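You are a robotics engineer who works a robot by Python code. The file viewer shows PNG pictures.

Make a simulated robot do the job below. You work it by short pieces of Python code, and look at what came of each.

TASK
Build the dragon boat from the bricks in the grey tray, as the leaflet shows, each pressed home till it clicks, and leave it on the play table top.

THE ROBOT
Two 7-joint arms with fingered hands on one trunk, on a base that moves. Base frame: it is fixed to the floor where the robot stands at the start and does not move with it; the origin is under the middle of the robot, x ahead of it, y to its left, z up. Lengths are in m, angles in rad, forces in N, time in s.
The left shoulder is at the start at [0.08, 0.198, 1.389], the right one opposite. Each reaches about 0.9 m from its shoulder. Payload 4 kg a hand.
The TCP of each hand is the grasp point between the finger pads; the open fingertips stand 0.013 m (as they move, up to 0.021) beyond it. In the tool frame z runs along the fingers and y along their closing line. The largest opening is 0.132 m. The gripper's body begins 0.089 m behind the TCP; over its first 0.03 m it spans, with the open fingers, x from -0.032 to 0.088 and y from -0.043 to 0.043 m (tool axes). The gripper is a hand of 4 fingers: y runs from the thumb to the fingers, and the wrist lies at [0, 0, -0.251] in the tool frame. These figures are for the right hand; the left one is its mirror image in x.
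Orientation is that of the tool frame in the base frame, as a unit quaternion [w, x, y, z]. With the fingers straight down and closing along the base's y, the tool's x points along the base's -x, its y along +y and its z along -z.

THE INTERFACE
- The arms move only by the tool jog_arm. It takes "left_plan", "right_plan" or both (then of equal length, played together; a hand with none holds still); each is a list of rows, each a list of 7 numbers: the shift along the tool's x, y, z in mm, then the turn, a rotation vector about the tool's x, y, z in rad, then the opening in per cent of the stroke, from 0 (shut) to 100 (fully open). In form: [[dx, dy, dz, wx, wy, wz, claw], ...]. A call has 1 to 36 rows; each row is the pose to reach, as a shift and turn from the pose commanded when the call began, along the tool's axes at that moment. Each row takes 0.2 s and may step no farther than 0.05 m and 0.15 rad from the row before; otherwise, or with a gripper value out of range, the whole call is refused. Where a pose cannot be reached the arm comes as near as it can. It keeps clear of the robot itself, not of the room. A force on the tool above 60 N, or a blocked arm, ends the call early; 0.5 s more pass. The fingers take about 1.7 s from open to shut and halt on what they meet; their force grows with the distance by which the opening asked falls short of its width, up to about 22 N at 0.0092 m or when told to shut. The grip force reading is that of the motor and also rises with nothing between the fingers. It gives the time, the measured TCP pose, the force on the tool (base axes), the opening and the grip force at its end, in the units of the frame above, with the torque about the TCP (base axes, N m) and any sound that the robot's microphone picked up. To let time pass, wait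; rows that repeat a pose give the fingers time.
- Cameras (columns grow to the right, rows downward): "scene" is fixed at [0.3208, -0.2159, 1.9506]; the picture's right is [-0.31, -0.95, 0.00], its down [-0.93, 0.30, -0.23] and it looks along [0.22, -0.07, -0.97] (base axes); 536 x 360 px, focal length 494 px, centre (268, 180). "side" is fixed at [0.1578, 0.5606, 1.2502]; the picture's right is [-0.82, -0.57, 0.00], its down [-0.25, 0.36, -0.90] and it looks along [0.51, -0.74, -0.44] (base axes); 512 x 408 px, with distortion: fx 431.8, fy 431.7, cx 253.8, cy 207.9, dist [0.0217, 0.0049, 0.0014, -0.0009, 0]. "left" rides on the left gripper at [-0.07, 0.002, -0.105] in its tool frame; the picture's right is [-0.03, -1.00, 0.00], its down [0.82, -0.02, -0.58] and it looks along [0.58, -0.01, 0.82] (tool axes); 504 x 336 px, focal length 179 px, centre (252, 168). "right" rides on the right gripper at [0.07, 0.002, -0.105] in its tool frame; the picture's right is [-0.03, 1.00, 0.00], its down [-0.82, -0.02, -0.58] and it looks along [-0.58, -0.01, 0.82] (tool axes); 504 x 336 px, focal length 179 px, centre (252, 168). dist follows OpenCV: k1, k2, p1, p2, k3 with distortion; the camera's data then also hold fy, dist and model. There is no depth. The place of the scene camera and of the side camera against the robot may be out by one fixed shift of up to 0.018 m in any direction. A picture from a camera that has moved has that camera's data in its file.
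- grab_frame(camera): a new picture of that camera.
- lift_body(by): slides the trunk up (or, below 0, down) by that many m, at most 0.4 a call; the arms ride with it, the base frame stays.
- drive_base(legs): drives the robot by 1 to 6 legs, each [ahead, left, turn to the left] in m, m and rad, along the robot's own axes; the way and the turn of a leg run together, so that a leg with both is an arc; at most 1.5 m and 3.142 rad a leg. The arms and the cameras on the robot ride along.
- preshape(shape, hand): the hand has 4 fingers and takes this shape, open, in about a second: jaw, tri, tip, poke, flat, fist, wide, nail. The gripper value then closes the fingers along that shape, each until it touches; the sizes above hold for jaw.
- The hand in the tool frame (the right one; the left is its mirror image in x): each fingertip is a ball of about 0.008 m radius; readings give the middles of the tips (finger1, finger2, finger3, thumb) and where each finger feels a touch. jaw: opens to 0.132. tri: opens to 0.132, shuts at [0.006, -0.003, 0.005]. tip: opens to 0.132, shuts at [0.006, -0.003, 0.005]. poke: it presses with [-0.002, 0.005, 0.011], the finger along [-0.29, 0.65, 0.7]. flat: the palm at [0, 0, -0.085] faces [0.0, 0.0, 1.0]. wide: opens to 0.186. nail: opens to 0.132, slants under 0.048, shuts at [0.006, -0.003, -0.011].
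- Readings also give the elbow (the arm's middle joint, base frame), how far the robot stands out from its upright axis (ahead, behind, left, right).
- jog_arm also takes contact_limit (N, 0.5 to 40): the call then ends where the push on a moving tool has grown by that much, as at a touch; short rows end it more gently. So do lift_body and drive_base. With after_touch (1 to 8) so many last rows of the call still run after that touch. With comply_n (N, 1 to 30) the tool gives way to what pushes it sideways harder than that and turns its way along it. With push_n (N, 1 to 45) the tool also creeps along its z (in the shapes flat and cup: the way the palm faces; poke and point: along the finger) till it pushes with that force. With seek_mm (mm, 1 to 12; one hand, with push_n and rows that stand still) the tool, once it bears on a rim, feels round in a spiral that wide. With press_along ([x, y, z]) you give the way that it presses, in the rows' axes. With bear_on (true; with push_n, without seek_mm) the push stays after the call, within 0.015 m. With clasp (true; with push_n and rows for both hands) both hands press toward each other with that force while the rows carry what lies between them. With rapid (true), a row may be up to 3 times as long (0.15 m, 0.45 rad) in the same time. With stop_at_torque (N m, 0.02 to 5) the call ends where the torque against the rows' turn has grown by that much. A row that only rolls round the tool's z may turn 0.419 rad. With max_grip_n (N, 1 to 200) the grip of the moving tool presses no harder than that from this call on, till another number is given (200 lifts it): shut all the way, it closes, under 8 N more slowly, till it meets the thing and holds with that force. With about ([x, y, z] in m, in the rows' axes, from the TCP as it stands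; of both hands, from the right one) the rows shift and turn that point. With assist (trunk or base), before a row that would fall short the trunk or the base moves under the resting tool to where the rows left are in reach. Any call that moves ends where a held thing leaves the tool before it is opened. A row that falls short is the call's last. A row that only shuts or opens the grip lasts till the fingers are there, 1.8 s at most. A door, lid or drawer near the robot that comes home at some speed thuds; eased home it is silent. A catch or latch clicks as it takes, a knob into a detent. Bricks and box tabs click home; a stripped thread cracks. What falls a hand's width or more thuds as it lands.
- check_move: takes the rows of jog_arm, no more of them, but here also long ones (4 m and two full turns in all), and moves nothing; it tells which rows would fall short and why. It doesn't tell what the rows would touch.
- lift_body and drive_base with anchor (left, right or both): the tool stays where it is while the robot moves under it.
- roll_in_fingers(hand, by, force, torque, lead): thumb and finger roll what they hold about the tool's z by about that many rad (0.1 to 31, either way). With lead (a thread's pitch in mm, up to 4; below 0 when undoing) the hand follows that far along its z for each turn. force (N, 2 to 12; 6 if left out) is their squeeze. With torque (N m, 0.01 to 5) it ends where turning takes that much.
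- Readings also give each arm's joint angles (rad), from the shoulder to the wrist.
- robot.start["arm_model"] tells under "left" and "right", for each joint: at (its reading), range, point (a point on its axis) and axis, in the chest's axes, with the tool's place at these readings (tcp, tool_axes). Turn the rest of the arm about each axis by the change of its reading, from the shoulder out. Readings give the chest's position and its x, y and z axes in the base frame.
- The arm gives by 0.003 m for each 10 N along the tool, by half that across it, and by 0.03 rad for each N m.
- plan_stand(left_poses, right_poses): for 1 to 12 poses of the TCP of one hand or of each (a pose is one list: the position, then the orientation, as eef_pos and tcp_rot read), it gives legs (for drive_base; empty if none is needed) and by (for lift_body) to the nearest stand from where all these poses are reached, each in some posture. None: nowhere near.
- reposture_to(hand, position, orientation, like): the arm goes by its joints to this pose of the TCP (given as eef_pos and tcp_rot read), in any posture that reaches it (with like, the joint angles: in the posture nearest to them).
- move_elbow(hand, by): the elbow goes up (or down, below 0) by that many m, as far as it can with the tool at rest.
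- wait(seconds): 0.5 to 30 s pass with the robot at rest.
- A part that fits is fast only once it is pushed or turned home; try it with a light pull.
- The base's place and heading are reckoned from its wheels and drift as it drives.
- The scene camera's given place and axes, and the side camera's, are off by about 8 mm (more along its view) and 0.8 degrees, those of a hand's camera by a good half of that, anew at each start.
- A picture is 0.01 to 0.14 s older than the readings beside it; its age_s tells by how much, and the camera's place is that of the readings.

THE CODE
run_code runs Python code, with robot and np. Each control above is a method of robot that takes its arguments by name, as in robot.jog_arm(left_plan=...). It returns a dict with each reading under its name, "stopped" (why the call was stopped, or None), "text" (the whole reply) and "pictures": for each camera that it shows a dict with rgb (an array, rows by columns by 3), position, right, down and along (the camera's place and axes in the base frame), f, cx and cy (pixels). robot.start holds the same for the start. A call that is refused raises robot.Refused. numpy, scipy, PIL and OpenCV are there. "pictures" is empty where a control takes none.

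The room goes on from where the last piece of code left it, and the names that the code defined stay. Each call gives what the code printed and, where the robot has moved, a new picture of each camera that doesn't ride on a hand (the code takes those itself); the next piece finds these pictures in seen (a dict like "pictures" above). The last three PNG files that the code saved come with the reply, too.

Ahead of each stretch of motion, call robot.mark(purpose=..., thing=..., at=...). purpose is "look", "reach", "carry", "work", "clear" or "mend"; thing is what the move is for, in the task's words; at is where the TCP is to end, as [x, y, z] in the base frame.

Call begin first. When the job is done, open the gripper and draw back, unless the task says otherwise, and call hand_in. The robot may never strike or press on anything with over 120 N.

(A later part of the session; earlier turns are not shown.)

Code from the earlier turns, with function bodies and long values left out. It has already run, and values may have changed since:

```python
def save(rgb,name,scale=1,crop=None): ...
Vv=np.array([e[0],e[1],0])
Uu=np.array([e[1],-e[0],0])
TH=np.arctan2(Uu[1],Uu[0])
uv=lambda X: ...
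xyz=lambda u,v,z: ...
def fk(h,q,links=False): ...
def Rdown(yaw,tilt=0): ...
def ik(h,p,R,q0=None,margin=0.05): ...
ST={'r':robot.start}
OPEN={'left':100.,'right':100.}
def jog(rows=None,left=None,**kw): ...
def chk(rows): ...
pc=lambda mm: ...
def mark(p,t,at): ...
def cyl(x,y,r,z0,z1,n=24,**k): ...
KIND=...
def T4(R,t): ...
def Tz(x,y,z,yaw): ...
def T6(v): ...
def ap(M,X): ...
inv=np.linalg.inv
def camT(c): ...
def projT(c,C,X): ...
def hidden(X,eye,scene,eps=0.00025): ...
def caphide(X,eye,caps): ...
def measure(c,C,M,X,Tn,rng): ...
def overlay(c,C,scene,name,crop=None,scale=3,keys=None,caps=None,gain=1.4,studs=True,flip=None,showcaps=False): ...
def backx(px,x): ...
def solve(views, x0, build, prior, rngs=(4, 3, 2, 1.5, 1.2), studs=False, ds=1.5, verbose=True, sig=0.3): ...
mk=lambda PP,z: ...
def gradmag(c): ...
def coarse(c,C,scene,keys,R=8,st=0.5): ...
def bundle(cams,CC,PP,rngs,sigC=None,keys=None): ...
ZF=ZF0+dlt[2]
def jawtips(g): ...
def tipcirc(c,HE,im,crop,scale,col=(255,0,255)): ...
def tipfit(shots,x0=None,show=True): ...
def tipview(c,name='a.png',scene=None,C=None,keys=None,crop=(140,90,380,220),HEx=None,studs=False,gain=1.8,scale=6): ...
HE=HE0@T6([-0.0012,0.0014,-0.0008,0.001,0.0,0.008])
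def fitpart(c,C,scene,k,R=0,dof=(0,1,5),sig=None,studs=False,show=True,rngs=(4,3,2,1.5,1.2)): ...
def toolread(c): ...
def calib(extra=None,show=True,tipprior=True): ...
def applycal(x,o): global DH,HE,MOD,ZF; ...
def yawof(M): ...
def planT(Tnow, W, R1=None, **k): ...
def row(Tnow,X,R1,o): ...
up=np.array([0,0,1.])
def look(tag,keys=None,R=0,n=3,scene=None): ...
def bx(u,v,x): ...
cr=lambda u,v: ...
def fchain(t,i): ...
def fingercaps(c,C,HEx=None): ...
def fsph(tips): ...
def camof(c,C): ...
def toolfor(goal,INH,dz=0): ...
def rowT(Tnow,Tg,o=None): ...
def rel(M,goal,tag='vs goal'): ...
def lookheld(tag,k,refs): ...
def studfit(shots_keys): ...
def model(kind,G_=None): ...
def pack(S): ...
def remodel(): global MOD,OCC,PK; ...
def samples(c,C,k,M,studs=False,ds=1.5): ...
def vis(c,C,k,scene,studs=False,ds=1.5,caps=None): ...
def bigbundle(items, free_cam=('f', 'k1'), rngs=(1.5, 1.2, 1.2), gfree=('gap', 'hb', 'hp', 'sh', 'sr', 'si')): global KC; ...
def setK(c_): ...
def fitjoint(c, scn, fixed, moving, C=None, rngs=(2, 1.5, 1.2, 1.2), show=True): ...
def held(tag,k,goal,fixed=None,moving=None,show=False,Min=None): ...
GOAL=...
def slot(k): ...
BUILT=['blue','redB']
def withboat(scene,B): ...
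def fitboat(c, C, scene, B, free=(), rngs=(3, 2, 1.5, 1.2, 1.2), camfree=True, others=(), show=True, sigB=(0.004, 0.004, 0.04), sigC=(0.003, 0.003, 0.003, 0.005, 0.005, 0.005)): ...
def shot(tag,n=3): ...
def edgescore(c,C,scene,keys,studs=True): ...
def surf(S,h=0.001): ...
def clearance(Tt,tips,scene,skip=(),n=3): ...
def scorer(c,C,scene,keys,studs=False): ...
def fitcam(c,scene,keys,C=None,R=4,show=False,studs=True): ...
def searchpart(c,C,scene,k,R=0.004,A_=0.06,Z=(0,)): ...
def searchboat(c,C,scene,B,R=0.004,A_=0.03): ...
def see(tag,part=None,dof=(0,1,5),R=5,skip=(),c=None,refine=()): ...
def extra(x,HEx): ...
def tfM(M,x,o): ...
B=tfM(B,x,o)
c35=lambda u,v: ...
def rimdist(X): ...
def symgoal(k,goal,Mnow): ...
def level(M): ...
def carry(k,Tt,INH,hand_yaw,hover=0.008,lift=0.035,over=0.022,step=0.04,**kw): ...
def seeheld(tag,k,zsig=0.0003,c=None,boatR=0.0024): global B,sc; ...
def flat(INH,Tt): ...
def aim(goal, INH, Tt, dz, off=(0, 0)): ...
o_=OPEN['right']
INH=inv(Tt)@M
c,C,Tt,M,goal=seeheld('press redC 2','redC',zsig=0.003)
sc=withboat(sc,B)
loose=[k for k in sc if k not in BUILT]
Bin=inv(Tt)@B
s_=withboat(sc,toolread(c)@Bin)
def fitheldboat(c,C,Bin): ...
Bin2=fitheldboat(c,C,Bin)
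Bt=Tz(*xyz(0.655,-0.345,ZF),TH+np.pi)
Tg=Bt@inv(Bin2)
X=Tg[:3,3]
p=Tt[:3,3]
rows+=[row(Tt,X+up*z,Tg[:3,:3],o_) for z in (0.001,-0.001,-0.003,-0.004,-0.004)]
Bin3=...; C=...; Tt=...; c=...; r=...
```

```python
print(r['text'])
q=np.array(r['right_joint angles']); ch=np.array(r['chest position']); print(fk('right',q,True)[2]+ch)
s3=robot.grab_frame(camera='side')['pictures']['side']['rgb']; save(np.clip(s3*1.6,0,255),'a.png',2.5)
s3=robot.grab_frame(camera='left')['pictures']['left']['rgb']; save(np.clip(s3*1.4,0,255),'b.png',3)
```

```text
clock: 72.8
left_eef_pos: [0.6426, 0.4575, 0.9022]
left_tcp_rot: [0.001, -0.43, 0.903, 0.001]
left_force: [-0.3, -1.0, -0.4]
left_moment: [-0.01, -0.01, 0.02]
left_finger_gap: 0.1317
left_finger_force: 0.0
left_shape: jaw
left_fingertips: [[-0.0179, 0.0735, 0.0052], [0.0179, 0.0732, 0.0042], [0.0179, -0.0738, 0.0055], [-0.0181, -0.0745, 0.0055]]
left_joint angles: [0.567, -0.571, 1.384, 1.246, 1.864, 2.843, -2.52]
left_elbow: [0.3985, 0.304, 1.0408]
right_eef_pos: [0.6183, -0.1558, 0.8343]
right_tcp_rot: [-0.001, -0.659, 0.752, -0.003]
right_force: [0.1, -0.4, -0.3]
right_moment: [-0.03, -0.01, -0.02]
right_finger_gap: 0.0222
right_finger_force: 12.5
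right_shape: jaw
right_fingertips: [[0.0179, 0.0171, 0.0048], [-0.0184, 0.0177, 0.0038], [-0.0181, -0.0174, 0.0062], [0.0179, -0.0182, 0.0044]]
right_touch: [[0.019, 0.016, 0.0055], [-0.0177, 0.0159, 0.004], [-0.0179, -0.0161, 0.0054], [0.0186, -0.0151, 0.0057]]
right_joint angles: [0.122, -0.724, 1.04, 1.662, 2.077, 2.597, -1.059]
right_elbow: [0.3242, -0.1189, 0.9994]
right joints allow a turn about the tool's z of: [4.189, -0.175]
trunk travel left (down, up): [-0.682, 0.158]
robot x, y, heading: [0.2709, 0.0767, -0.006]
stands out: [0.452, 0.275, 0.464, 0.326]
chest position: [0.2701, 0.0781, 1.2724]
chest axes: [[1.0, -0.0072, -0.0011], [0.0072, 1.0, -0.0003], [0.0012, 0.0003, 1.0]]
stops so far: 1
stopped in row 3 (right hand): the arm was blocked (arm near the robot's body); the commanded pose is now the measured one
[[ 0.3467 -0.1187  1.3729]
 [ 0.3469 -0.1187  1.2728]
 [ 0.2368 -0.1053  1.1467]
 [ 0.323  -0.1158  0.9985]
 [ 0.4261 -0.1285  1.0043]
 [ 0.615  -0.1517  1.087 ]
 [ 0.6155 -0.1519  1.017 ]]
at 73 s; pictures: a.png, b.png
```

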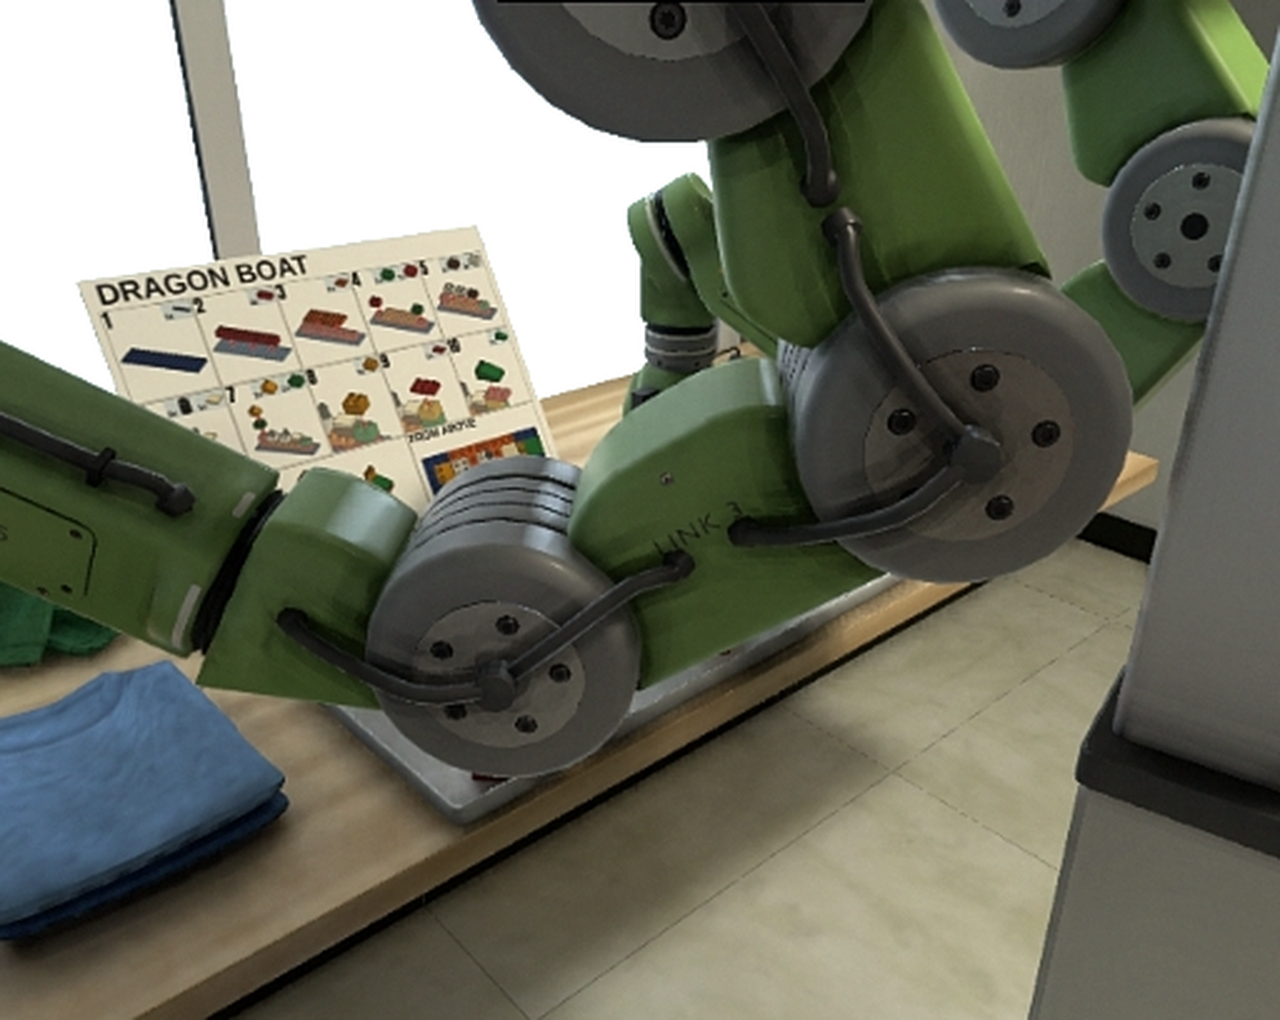

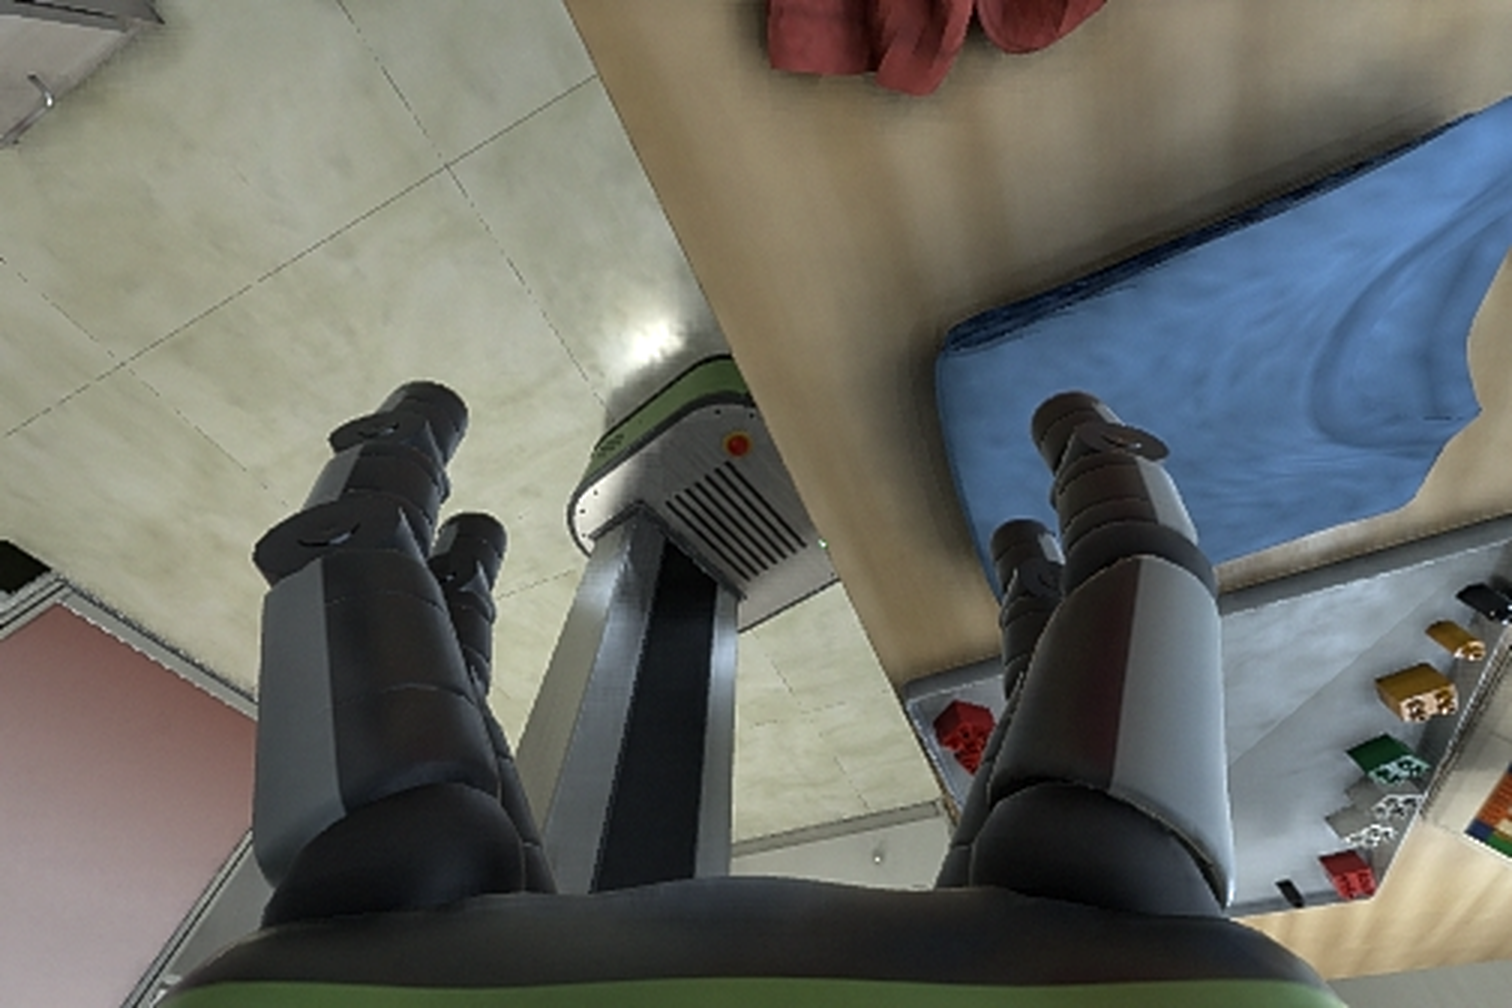

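```python
def ck(rows,tag=''):
    t=robot.check_move(right_plan=[list(map(float,x)) for x in rows])['text']; print(tag,t.split('\nright fingertips')[0][:500])
o_=OPEN['right']
ck([[0,0,0,0,0,-0.14*i,o_] for i in range(1,8)],'ccw')
p=Tt[:3,3]; Rn=Tt[:3,:3]
ck([row(Tt,p-Vv*0.02*i,Rn,o_) for i in range(1,16)],'right')
ck([row(Tt,p-Uu*0.01*i,Rn,o_) for i in range(1,12)],'back')
ck([row(Tt,p+up*0.01*i,Rn,o_) for i in range(1,12)],'up')
ck(planT(Tt,[xyz(0.5776,-0.138,0.835),xyz(0.5776,-0.138,0.78)],Rdown(TH)),'orangeR')
ck(planT(Tt,[xyz(0.591,-0.345,0.835),xyz(0.591,-0.345,0.79)],Rdown(TH)),'site')
ck(planT(Tt,[xyz(0.72,-0.08,0.835),xyz(0.65,-0.345,0.835),xyz(0.65,-0.345,0.79)],Rdown(TH)),'site by outer way')
```

```text
ccw every row is in reach
right every row is in reach
back right hand would fall short: row 8, 9, 10, 11 (row 8: the arm would meet the robot's body; short by 0.01 m and 0.0 rad; the last pose is in reach with the trunk moved by 0.05 m; with assist the robot looks for a place from which the rows are in reach)
up right hand would fall short: row 3, 4, 5, 6, 7, 8, 9, 10, 11 (row 3: the arm would meet the robot's body; short by 0.01 m and 0.0 rad; the last pose is in reach with the trunk moved by 0.1 m; with assist the robot looks for a place from which the rows are in reach)
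orangeR every row is in reach
site every row is in reach
site by outer way every row is in reach
at 73 s; pictures: scene, side
```

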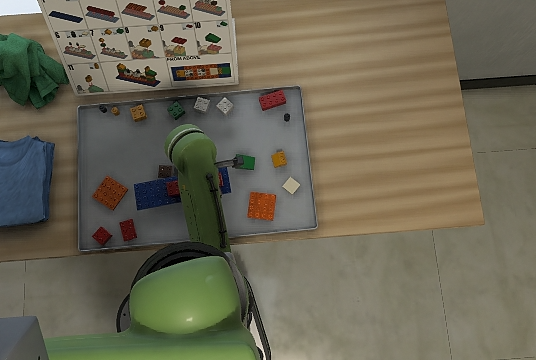

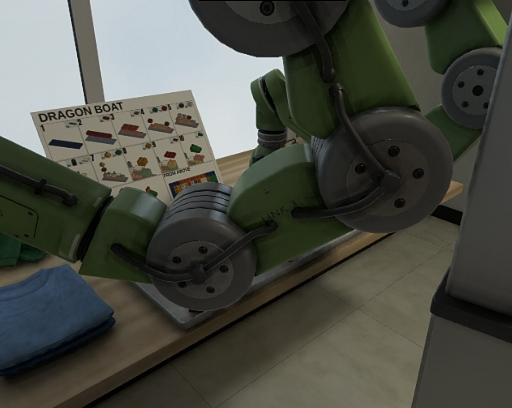

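```python
Bt=Tz(*xyz(0.680,-0.345,ZF),TH+np.pi); Tg=Bt@inv(Bin3); X=Tg[:3,3]; p=Tt[:3,3]
rows=planT(Tt,[xyz(0.70,-0.12,p[2]-0.003),xyz(0.65,-0.34,p[2]-0.006),X+up*0.012,X+up*0.004],Tg[:3,:3],rwin=(0.15,0.8),rad=0.08,step=0.036)
# height of the plate's underside along the way
for w in rows:
    M_=Tt@T6(np.r_[np.array(w[:3])/1000,w[3:6]])@Bin3; e=ap(M_,[[-.112,-.032,0],[-.112,.032,0],[.112,.032,0],[.112,-.032,0]]); print('%.3f/%.3f/%.0f'%((e@Uu).max(),(e@Vv).max(),(e[:,2].min()-ZF)*1000),end=' ')
print()
rows+=[row(Tt,X+up*z,Tg[:3,:3],o_) for z in (0.001,-0.001,-0.003,-0.004,-0.004)]
print(len(rows),chk(rows))
```

```text
0.675/0.155/42 0.679/0.148/42 0.686/0.137/42 0.694/0.121/41 0.710/0.103/41 0.741/0.084/41 0.770/0.060/40 0.795/0.032/40 0.814/0.000/40 0.828/-0.035/39 0.837/-0.072/39 0.842/-0.112/39 0.845/-0.155/39 0.843/-0.199/39 0.837/-0.244/38 0.828/-0.281/36 0.818/-0.304/32 0.806/-0.311/23 0.796/-0.312/14 0.792/-0.313/7 0.792/-0.313/4 
26 True
at 73 s; pictures: scene, side
```

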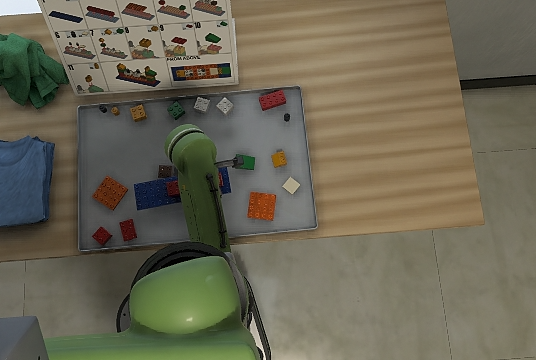

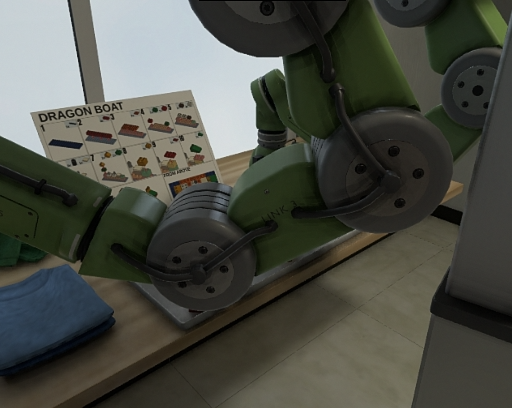

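```python
mark('carry','blue plate with red bricks',X)
r=jog(rows); print(r['right_joint angles'])
c=shot('set boat'); C=fitcam(c,withboat(sc,toolread(c)@Bin3),loose,R=3,show=True); Tt=C@inv(HE); print('dev',Tt[:3,3]-toolread(c)[:3,3])
Bin4=fitheldboat(c,C,Bin3); Bn=Tt@Bin4; print(uv(Bn[:3,3]),Bn[2,3]-ZF,Bn[:3,2],np.degrees(yawof(Bn)-TH))
overlay(c,C,withboat(sc,Bn),'a.png',caps=fingercaps(c,C),gain=1.3,studs=False)
```

```text
t 78.5 stop None | pos [ 0.5283 -0.4678  0.7854] uvz [ 0.6155 -0.3451  0.7854] yaw-TH 0.18 z [ 0.0071 -0.0088 -0.9999] | F [-0.1, 0.9, 3.6] M [-0.01, 0.02, 0.02] gap 0.0222 grip 12.0
    right_fingertips: [[0.0179, 0.0171, 0.0048], [-0.0184, 0.0177, 0.0038], [-0.0181, -0.0174, 0.0062], [0.0179, -0.0182, 0.0044]]
    right_touch: [[0.0185, 0.0163, 0.0043], [-0.0182, 0.0162, 0.004], [-0.018, -0.0153, 0.0049], [0.0177, -0.0164, 0.0053]]
    right joints allow a turn about the tool's z of: [3.316, -2.967]
    stops so far: 1
[1.089, -0.101, 0.562, 1.457, 2.196, 2.456, -0.264]
pts 381 med|e| 0.192 inl 0.87
dev [-0.0004  0.0008  0.0003]
pts 1296 med|e| 0.203 inl 0.87
shift in hand [ 0.1487 -0.0249  0.1256] [ 0.1833 -0.3259 -0.0079]
[ 0.6798 -0.3446  0.7612] -0.003427159814177849 [-0.0019  0.0025  1.    ] 180.05968167724083
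at 79 s; pictures: scene, side, a.png
```

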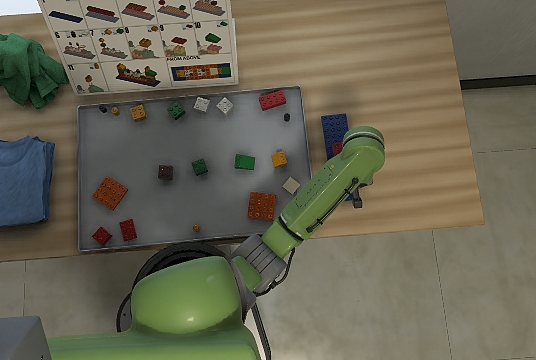

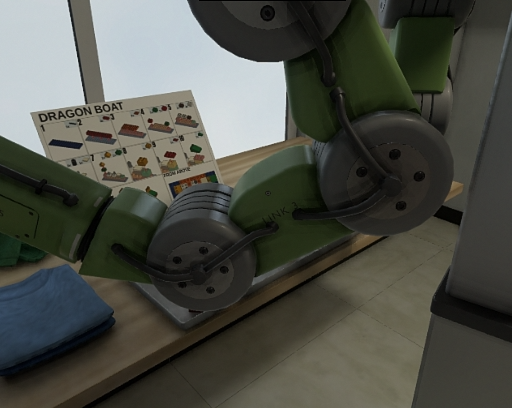

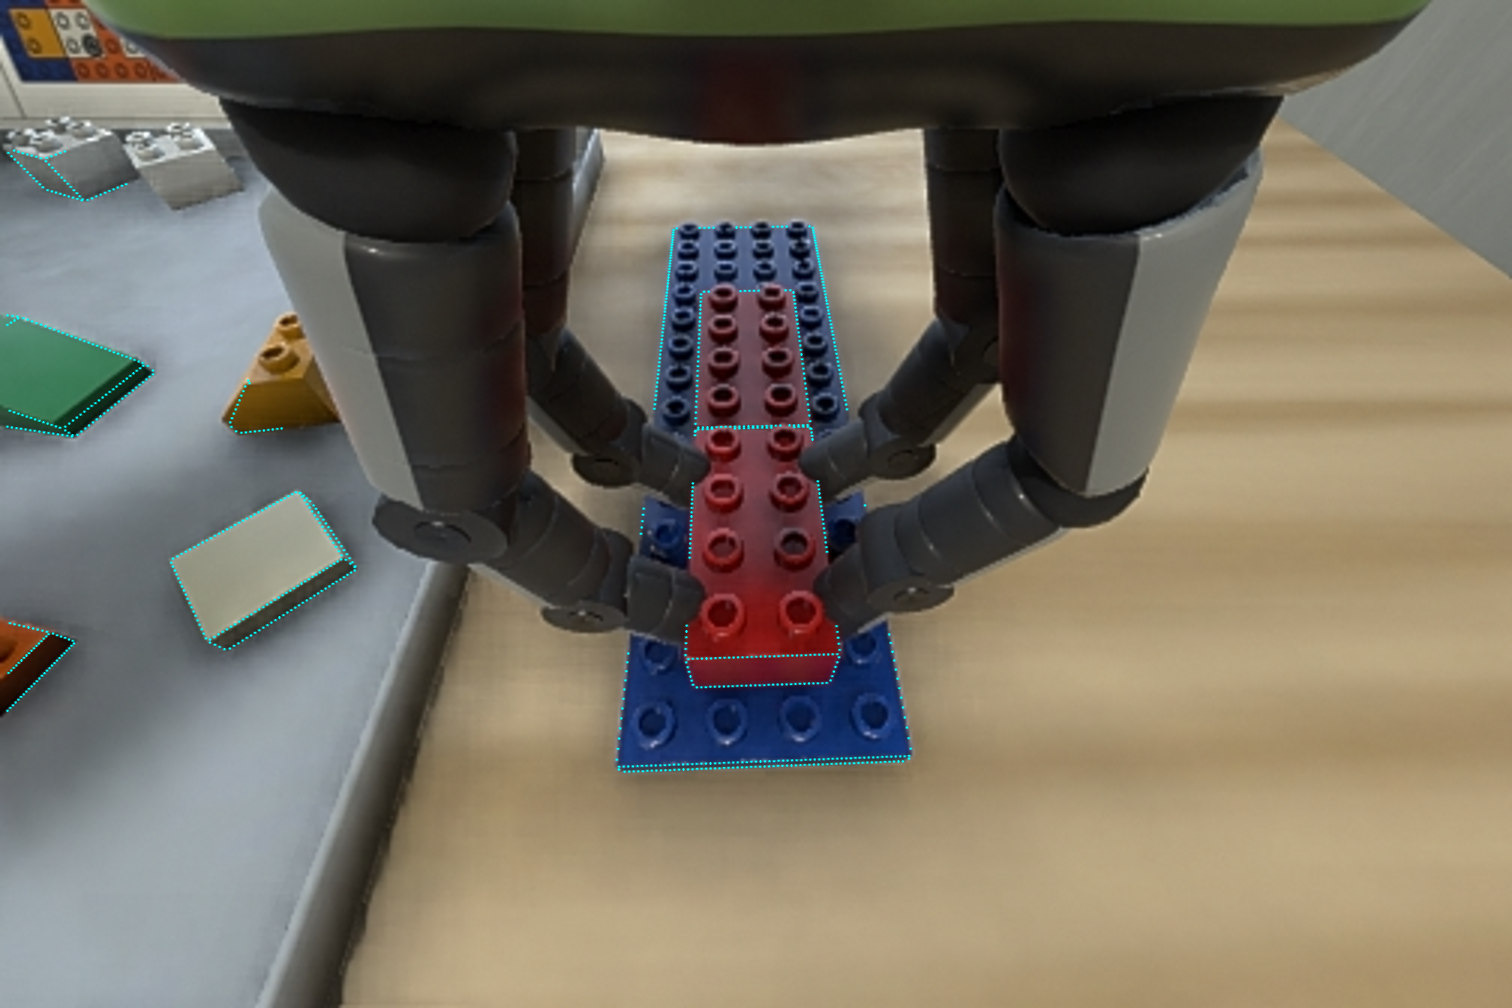

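```python
import inspect
print(Bn, uv(Bn[:3,3]))
print(GOAL)
print(BUILT)
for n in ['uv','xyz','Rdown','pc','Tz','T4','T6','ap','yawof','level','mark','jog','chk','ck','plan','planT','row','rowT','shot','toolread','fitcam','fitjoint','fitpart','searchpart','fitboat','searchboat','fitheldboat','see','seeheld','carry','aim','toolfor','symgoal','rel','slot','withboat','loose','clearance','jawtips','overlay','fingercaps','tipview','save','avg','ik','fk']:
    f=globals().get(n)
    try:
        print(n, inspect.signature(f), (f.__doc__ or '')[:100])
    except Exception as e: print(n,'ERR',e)
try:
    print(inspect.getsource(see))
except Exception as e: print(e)
print(KIND)
print(list(sc.keys()))
```

```text
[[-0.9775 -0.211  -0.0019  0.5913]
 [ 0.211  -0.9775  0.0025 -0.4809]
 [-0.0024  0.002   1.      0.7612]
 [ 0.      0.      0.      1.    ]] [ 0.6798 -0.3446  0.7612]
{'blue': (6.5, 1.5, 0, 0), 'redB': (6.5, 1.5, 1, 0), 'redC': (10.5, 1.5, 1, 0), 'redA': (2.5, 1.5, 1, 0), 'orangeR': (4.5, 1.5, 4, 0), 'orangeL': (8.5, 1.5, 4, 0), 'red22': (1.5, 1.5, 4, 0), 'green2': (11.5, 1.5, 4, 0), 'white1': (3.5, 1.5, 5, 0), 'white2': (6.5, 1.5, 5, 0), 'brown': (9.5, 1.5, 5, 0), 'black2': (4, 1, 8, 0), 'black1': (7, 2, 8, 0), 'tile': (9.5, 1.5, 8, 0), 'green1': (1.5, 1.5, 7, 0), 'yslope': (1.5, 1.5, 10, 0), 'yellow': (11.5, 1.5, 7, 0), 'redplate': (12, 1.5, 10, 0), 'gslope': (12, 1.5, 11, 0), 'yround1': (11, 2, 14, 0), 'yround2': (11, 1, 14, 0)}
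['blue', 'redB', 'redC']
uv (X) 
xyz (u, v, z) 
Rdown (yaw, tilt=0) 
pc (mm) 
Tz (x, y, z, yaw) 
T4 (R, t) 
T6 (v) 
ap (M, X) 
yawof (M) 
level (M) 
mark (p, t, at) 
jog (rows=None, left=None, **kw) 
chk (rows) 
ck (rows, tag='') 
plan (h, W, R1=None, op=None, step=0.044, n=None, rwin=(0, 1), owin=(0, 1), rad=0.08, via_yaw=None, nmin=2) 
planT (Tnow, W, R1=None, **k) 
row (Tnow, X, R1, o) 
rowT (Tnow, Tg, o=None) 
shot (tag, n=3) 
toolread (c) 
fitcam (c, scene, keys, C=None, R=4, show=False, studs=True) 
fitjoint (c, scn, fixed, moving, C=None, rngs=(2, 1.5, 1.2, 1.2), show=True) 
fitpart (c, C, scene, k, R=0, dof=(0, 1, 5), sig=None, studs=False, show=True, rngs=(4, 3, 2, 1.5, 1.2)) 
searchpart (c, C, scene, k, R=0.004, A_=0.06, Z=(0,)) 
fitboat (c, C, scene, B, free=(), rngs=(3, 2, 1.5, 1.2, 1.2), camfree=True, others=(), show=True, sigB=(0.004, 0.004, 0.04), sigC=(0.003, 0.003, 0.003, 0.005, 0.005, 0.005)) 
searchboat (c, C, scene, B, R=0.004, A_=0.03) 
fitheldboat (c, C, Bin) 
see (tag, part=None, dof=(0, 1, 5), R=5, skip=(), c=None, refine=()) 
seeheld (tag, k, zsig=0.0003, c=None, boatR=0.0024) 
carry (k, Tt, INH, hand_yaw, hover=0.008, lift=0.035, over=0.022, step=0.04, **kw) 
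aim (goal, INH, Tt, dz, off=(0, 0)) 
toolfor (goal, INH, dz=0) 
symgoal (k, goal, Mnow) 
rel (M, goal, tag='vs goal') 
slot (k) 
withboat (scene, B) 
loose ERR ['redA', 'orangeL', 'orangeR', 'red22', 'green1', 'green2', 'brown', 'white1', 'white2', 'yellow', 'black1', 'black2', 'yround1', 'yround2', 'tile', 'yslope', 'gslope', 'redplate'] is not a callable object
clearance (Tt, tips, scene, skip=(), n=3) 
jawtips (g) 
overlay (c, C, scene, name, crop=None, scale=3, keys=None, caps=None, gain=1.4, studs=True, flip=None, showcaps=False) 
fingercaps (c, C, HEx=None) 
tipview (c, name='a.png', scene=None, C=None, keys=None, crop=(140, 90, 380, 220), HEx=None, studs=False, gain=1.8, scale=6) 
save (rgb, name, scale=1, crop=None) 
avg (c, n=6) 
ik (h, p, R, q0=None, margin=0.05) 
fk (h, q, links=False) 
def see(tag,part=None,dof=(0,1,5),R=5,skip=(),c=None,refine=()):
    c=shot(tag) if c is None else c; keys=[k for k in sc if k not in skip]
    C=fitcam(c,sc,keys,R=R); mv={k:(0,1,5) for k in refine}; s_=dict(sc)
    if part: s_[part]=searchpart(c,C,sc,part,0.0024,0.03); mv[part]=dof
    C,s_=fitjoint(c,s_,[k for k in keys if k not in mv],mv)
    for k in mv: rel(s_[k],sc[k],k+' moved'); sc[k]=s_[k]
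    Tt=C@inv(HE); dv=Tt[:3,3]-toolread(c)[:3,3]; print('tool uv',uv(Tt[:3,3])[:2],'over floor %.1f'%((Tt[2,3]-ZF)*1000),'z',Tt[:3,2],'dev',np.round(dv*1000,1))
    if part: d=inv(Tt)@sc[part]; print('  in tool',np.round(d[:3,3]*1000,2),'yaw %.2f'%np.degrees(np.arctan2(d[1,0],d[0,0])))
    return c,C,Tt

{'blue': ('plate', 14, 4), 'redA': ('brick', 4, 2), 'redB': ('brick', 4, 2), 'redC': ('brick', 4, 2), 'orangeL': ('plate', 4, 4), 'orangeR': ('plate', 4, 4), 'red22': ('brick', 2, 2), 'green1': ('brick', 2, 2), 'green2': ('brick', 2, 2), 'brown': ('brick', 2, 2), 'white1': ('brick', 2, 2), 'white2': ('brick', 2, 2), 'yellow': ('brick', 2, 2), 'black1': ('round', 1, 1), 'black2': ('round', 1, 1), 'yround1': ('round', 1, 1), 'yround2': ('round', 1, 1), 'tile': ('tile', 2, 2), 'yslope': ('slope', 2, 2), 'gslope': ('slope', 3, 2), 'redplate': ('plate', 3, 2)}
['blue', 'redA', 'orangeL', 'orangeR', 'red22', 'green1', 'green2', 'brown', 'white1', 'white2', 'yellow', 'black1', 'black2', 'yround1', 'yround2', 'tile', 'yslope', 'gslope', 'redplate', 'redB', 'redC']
at 79 s; pictures: none, as the robot has not moved
```

```python
B=Tz(Bn[0,3],Bn[1,3],0.7612,yawof(Bn)+np.pi)
GOAL['redC'],GOAL['redA']=(2.5,1.5,1,0),(10.5,1.5,1,0)
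sc=withboat(sc,B)
print(uv(sc['redC'][:3,3]),uv(sc['redB'][:3,3]),uv((B@slot('redA'))[:3,3]))
mark('clear','dragon boat',ST['r']['right_eef_pos'])
for g in (20,24,28,32):
    r=robot.jog_arm(right_plan=[[0,0,0,0,0,0,pc(g)]]); ST['r']=r; OPEN['right']=pc(g)
    print(g,r['stopped'],'gap',r['right_finger_gap'],'F',r['right_finger_force'],r['right_force'],'z',r['right_eef_pos'][2]); print('  tips',r['right_fingertips']); print('  touch',r.get('right_touch'))
```

```text
[ 0.6158 -0.3446  0.7676] [ 0.6798 -0.3446  0.7676] [ 0.7438 -0.3445  0.7676]
20 None gap 0.0214 F 4.9 [-0.2, 0.7, 1.6] z 0.7868
  tips [[0.0181, 0.0179, 0.0046], [-0.0183, 0.0179, 0.0054], [-0.0181, -0.0174, 0.0062], [0.0179, -0.0182, 0.0044]]
  touch [[0.0179, 0.0162, 0.0058], [-0.0181, 0.0155, 0.0051], [-0.0181, -0.0149, 0.0046], [0.0176, -0.0161, 0.0049]]
24 None gap 0.0236 F 0.0 [-0.3, 0.4, 2.2] z 0.7867
  tips [[0.0175, 0.0199, 0.006], [-0.0178, 0.0206, 0.0056], [-0.0179, -0.0202, 0.0052], [0.0183, -0.0195, 0.0058]]
  touch [[0.0182, 0.0159, 0.006], [-0.0187, 0.0164, 0.0047], [-0.0173, -0.0168, 0.0048], [0.0183, -0.0161, 0.0046]]
28 None gap 0.0274 F 0.0 [-0.1, 0.2, -0.2] z 0.7842
  tips [[0.0184, 0.0217, 0.0051], [-0.0174, 0.0221, 0.0049], [-0.0177, -0.0216, 0.0048], [0.0178, -0.0223, 0.0055]]
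  touch None
32 None gap 0.031 F 0.1 [0.3, 0.3, 0.1] z 0.7843
  tips [[0.0178, 0.0244, 0.0055], [-0.0176, 0.024, 0.0051], [-0.0181, -0.024, 0.0048], [0.018, -0.0235, 0.0053]]
  touch None
at 82 s; pictures: scene, side
```

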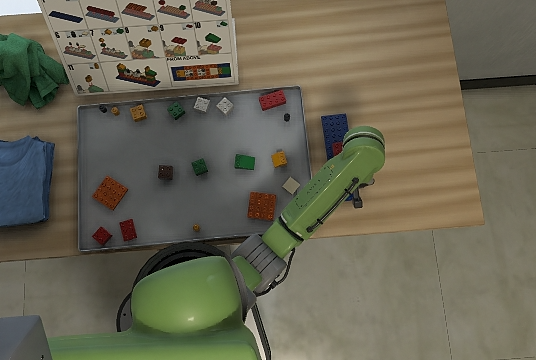

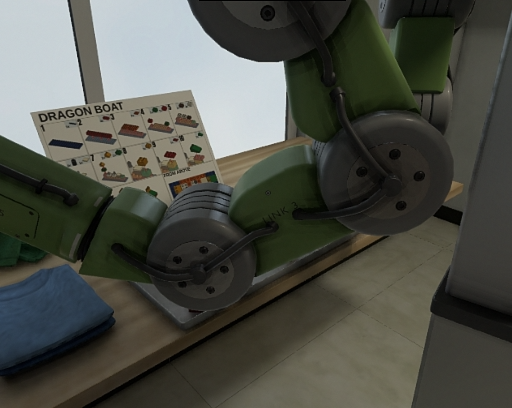

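```python
c,C,Tt=see('rel1')
C,s_,B2=fitboat(c,C,sc,searchboat(c,C,sc,B,0.0024,0.01),others=[k for k in sc if k not in BUILT]); rel(B2,B,'boat moved'); B=B2; sc=withboat(sc,B); Tt=C@inv(HE)
print(uv(B[:3,3]),np.degrees(yawof(B)-TH))
overlay(c,C,sc,'a.png',crop=(60,20,460,300),scale=3,caps=fingercaps(c,C))
M=sc['redA']; print(uv(M[:3,3]),np.degrees(yawof(M)-TH))
ya=yawof(M)
ax=M[:3,0]*np.sign(M[:3,0]@Vv); nr=M[:3,1]*np.sign(M[:3,1]@Uu)
for hy in (np.radians(103)+TH,np.radians(-77)+TH):
    hy=ya+np.round((hy-ya)/np.pi)*np.pi
    for s,n,z in [(.010,-.003,.030),(.010,-.007,.0165),(.010,-.010,.0165),(.0,-.010,.0165)]:
        X=M[:3,3]+ax*s+nr*n; X[2]=ZF+z; T=T4(Rdown(hy),X)
        print(round(np.degrees(hy-TH)),s,n,z,clearance(T,jawtips(.031),sc,skip=('redA',)))
    print(ik('right',X,Rdown(hy)))
```

```text
pts 1724 med|e| 0.200 inl 0.88
tool uv [ 0.6159 -0.3446] over floor 21.6 z [ 0.0104 -0.0088 -0.9999] dev [-0.2  0.8  0.9]
pts 1724 med|e| 0.202 inl 0.88
boat moved [-0.2  -0.02  0.  ] [ 0.    0.   -0.02]
[ 0.6796 -0.3446  0.7612] 0.040492644434830714
[ 0.8449 -0.1943  0.7646] -77.38196223024578
103 0.01 -0.003 0.03 [('rim', 5.1), ('black2', 11.1), ('white2', 61.1)]
103 0.01 -0.007 0.0165 [('black2', 0.3), ('rim', 0.3), ('white2', 60.1)]
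103 0.01 -0.01 0.0165 [('black2', -1.2), ('rim', 3.0), ('white2', 59.8)]
103 0.0 -0.01 0.0165 [('black2', -5.7), ('rim', 0.9), ('white2', 69.7)]
(array([ 0.2074,  2.1142,  0.2442,  0.3304,  2.8122,  0.676 , -0.4087]), np.float64(2.843400645805131))
-77 0.01 -0.003 0.03 [('rim', 5.1), ('black2', 11.1), ('white2', 61.1)]
-77 0.01 -0.007 0.0165 [('rim', -2.0), ('black2', 0.3), ('white2', 60.1)]
-77 0.01 -0.01 0.0165 [('black2', -1.2), ('rim', -0.2), ('white2', 59.8)]
-77 0.0 -0.01 0.0165 [('black2', -5.7), ('rim', -1.7), ('white2', 69.7)]
(array([0.2074, 2.1142, 0.2441, 0.3309, 2.8121, 0.6768, 2.7315]), np.float64(2.843572891716647))
at 82 s; pictures: a.png
```

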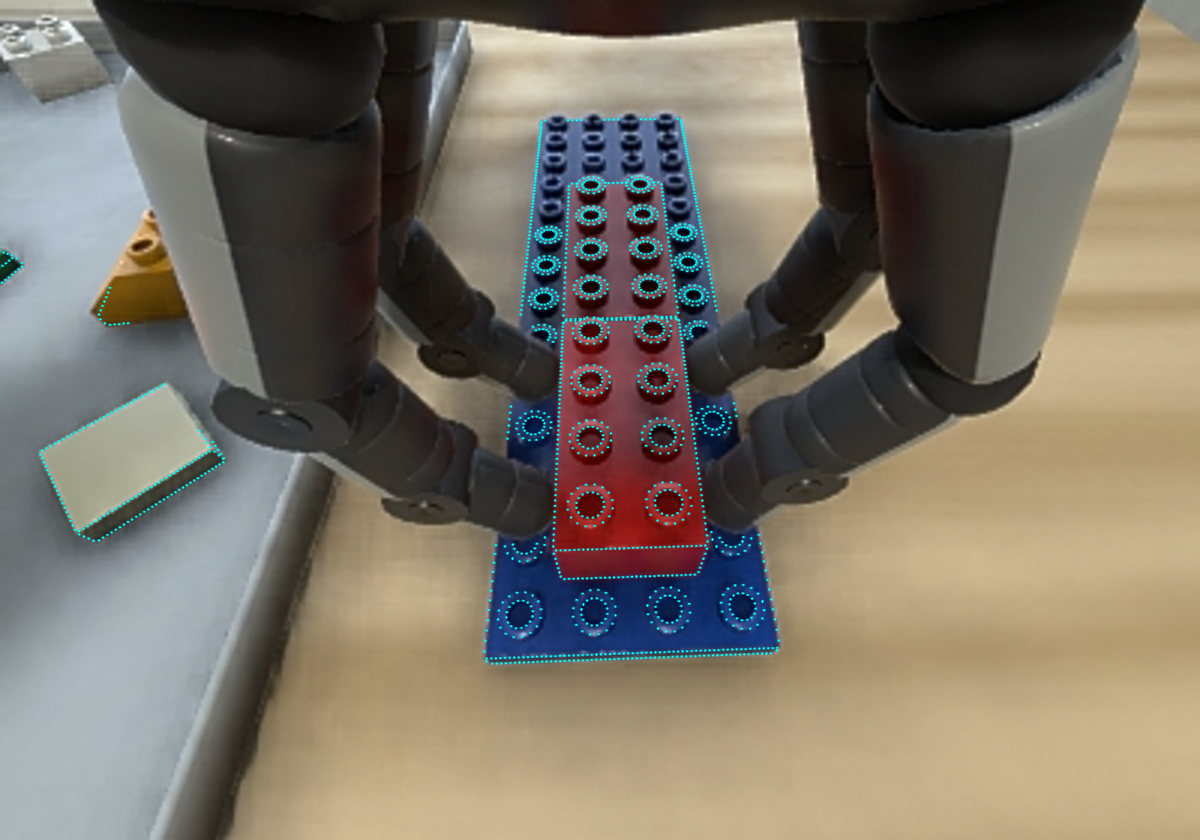

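```python
hyA=ya+np.round((np.radians(103)+TH-ya)/np.pi)*np.pi
X=M[:3,3]+ax*.010+nr*(-.003); X[2]=ZF+0.043; p=Tt[:3,3]
rows=planT(Tt,[[p[0],p[1],0.828],[X[0],X[1],0.828],X],Rdown(hyA),op=pc(32),rwin=(0.12,0.92),rad=0.03,step=0.04)
print(len(rows)); ck(rows)
mark('reach','red 2x4 brick',X-up*0.0265)
r=jog(rows)
c,C,Tt=see('redA_h','redA',refine=('black2',))
overlay(c,C,sc,'a.png',crop=(60,20,460,300),scale=3,caps=fingercaps(c,C))
```

```text
19
 every row is in reach
t 86.2 stop None | pos [ 0.7811 -0.3575  0.8059] uvz [ 0.8391 -0.1837  0.8059] yaw-TH 102.73 z [-0.0057  0.0028 -1.    ] | F [-0.5, -0.5, -0.1] M [0.03, -0.02, -0.01] gap 0.0311 grip 0.0
    right_fingertips: [[0.0178, 0.0244, 0.0055], [-0.0176, 0.024, 0.0051], [-0.0181, -0.024, 0.0048], [0.018, -0.0235, 0.0053]]
    right joints allow a turn about the tool's z of: [4.363, -1.745]
    stops so far: 1
pts 1187 med|e| 0.186 inl 0.88
black2 moved [-0.02 -0.17  0.  ] [ 0.    0.   -0.05]
redA moved [ 0.09 -0.04  0.  ] [0.   0.   0.26]
tool uv [ 0.8403 -0.1844] over floor 40.7 z [-0.0064  0.0031 -1.    ] dev [ 0.4 -1.2 -0.7]
  in tool [10.8  -2.56 40.68] yaw -0.28
at 86 s; pictures: scene, side, a.png
```

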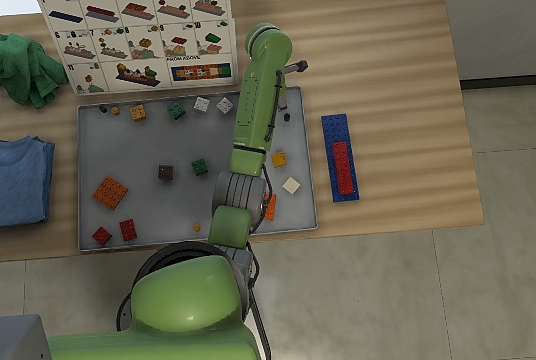

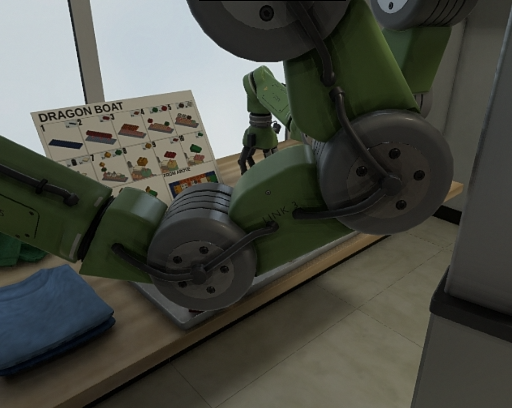

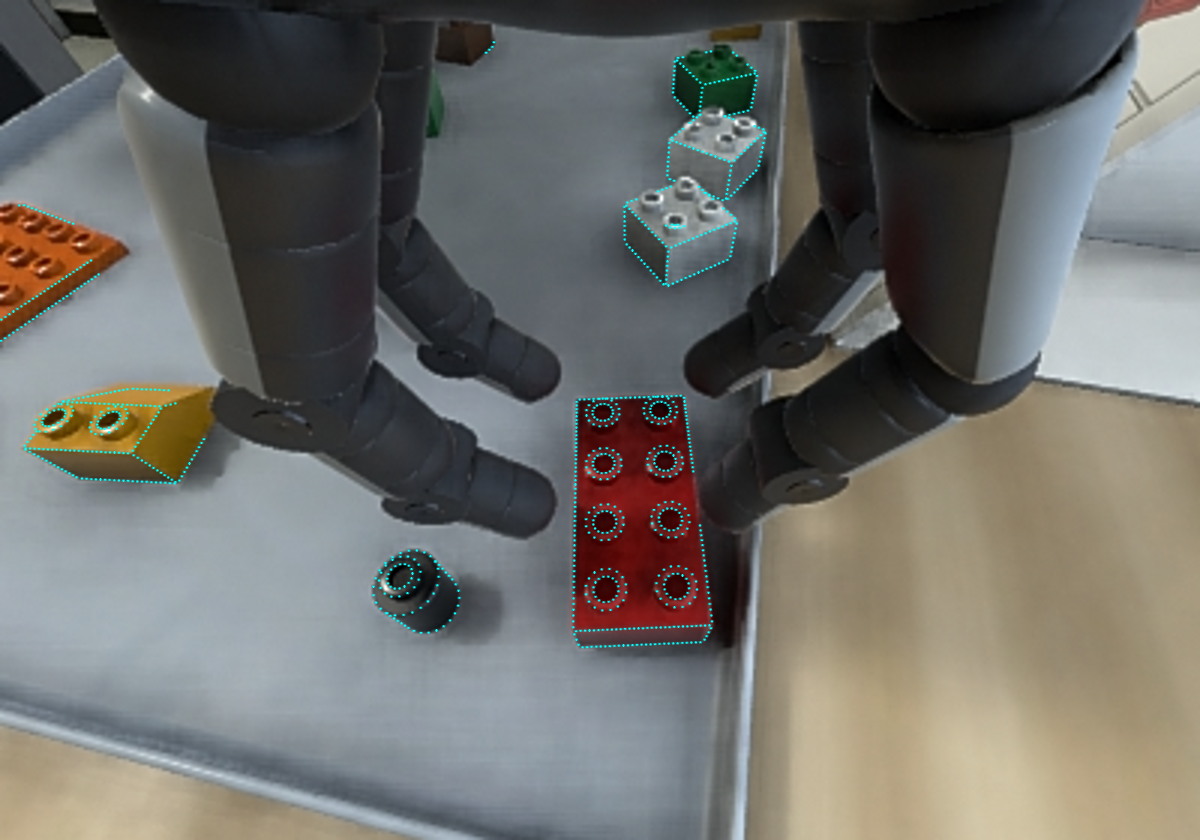

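```python
M=sc['redA']; ya=yawof(M); hyA=ya+np.round((np.radians(103)+TH-ya)/np.pi)*np.pi
ax=M[:3,0]*np.sign(M[:3,0]@Vv); nr=M[:3,1]*np.sign(M[:3,1]@Uu)
P=[(.010,0,.039,36),(.010,0,.034,37),(.010,0,.030,37),(.010,-.002,.026,35),(.010,-.004,.0225,33),(.010,-.006,.019,31),(.010,-.007,.0165,30)]
rows=[]
for s,n,z,o in P:
    X=M[:3,3]+ax*s+nr*n; X[2]=ZF+z; T=T4(Rdown(hyA),X)
    print(s,n,z,o,clearance(T,jawtips(o/1000-.001),sc,n=3)); rows.append(rowT(Tt,T,pc(o)))
print(np.round(rows,2))
```

```text
0.01 0 0.039 36 [('redA', 7.8), ('rim', 12.1), ('black2', 18.2)]
0.01 0 0.034 37 [('redA', 5.7), ('rim', 7.1), ('black2', 14.6)]
0.01 0 0.03 37 [('rim', 3.1), ('redA', 3.3), ('black2', 12.0)]
0.01 -0.002 0.026 35 [('redA', -1.0), ('rim', 0.5), ('black2', 8.4)]
0.01 -0.004 0.0225 33 [('redA', -4.2), ('rim', 0.4), ('black2', 5.3)]
0.01 -0.006 0.019 31 [('redA', -7.2), ('rim', 1.2), ('black2', 2.2)]
0.01 -0.007 0.0165 30 [('redA', -8.5), ('black2', 0.5), ('rim', 1.1)]
[[ 0.67 -2.26  1.72  0.01  0.   -0.   27.27]
 [ 0.69 -2.29  6.72  0.01  0.   -0.   28.03]
 [ 0.7  -2.32 10.72  0.01  0.   -0.   28.03]
 [ 0.73 -0.34 14.73  0.01  0.   -0.   26.52]
 [ 0.75  1.63 18.24  0.01  0.   -0.   25.  ]
 [ 0.77  3.61 21.75  0.01  0.   -0.   23.48]
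 [ 0.78  4.6  24.26  0.01  0.   -0.   22.73]]
at 86 s; pictures: none, as the robot has not moved
```

```python
mark('reach','red 2x4 brick',X)
r=jog(rows,contact_limit=6)
c,C,Tt=see('redA_d',skip=('redA',))
M_=searchpart(c,C,sc,'redA',0.009,0.09); sc['redA']=fitpart(c,C,{**sc,'redA':M_},'redA',studs=True)
c,C,Tt=see('redA_d','redA',c=c,refine=('black2',))
overlay(c,C,sc,'a.png',crop=(60,20,460,300),scale=3,caps=fingercaps(c,C))
```

```text
t 88.1 stop None | pos [ 0.7769 -0.3604  0.7816] uvz [ 0.8357 -0.1875  0.7816] yaw-TH 102.57 z [ 0.0014 -0.0014 -1.    ] | F [-0.5, -0.4, 0.7] M [0.0, -0.03, 0.0] gap 0.0289 grip 0.2
    right_fingertips: [[0.0185, 0.0224, 0.0051], [-0.0177, 0.0229, 0.0049], [-0.0186, -0.023, 0.0052], [0.0185, -0.023, 0.0056]]
    right joints allow a turn about the tool's z of: [4.363, -1.745]
    stops so far: 1
pts 924 med|e| 0.214 inl 0.85
tool uv [ 0.8361 -0.1867] over floor 16.3 z [-0.0008  0.0025 -1.    ] dev [-0.1  0.3 -0.4]
pts 441 med|e| 0.149 inl 0.95
redA moved [ 0.1306 -0.2876  0.    ] [0.     0.     1.1209] sg [0.0001 0.0001 0.0027]
pts 1365 med|e| 0.185 inl 0.88
black2 moved [ 0.09 -0.06  0.  ] [0.   0.   0.23]
redA moved [-0.    0.03  0.  ] [0.   0.   0.01]
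tool uv [ 0.8362 -0.1867] over floor 16.3 z [-0.0009  0.0025 -1.    ] dev [-0.1  0.3 -0.4]
  in tool [ 9.41 -0.02 16.27] yaw 0.29
at 88 s; pictures: scene, side, a.png
```

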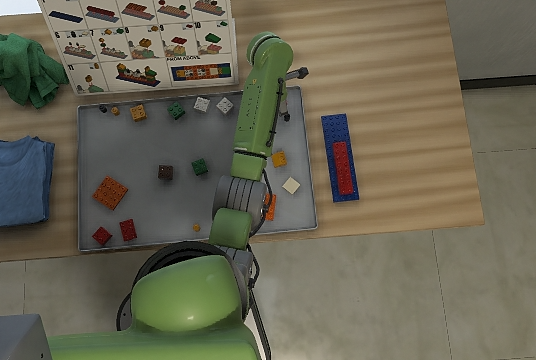

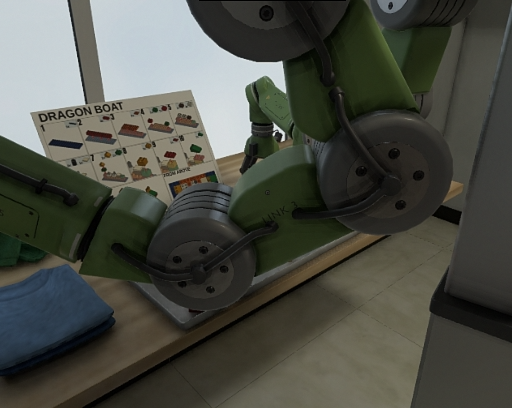

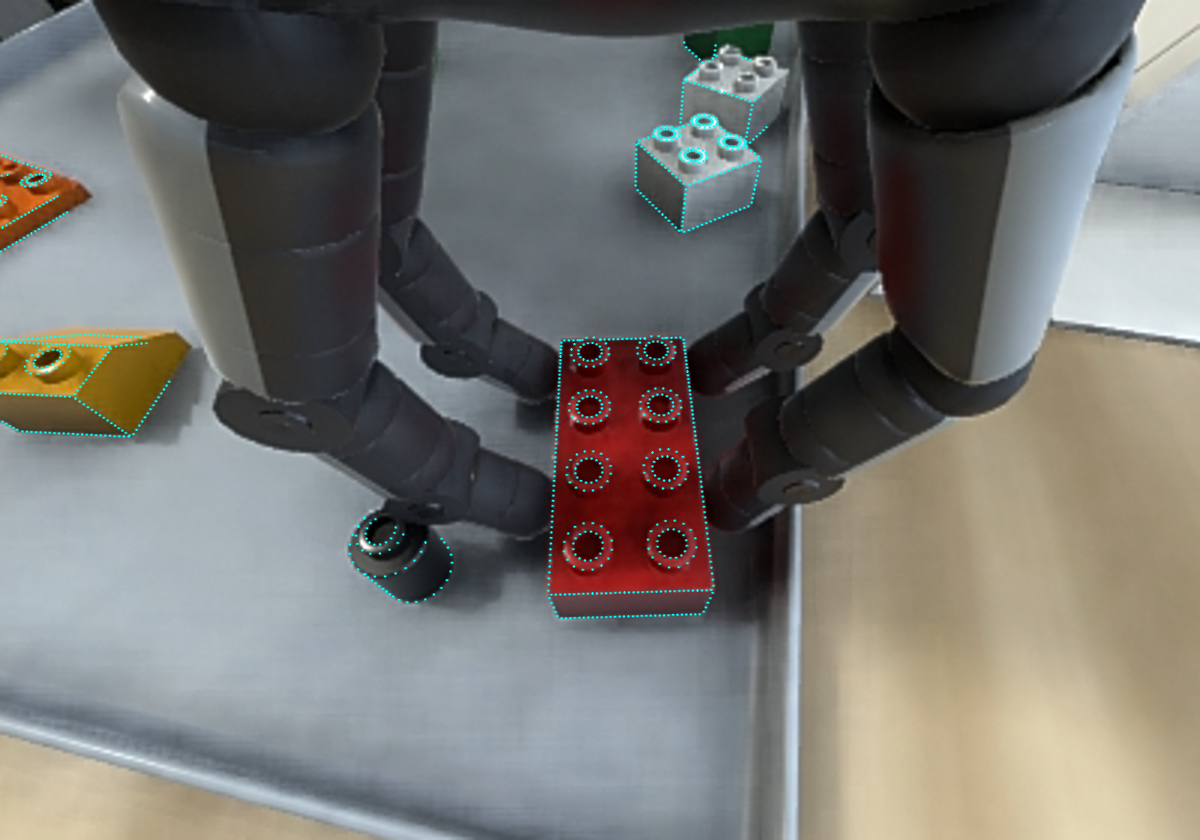

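```python
def grip(k,tag,o=14,f=12,thing=None):
    global INH
    r=jog([[0,0,0,0,0,0,pc(o)]],max_grip_n=f)
    c,C,Tt=see(tag,k,dof=range(6))
    return c,C,Tt
def take(k,Tt):
    global INH
    Mk=level(sc[k]); Mk[2,3]=ZF; INH=inv(Tt)@Mk; del sc[k]; print('INH',np.round(INH[:3,3]*1000,2))
c,C,Tt=grip('redA','redA_g')
```

```text
t 88.8 stop None | pos [ 0.7772 -0.3605  0.7831] uvz [ 0.836  -0.1875  0.7831] yaw-TH 102.73 z [ 0.0057 -0.0028 -1.    ] | F [0.2, 0.2, 6.2] M [-0.02, -0.02, -0.03] gap 0.0172 grip 4.8
    right_mean force: [-0.09, 0.29, 4.66]
    right_fingertips: [[0.0176, 0.0201, 0.0055], [-0.0181, 0.0199, 0.0062], [-0.0175, -0.018, 0.006], [0.0184, -0.0185, 0.0059]]
    right_touch: [[0.0177, 0.0165, 0.0062], [-0.0182, 0.0161, 0.0066], [-0.0179, -0.0155, 0.006], [0.0179, -0.0155, 0.0056]]
    right joints allow a turn about the tool's z of: [4.363, -1.745]
    stops so far: 1
pts 1335 med|e| 0.189 inl 0.88
redA moved [-0.29 -0.63 -0.31] [-0.26  0.08 -0.15]
tool uv [ 0.8364 -0.1863] over floor 19.4 z [ 0.0022 -0.0009 -1.    ] dev [-0.2  0.2  0.3]
  in tool [ 9.38  1.01 19.76] yaw 0.53
at 89 s; pictures: scene, side
```

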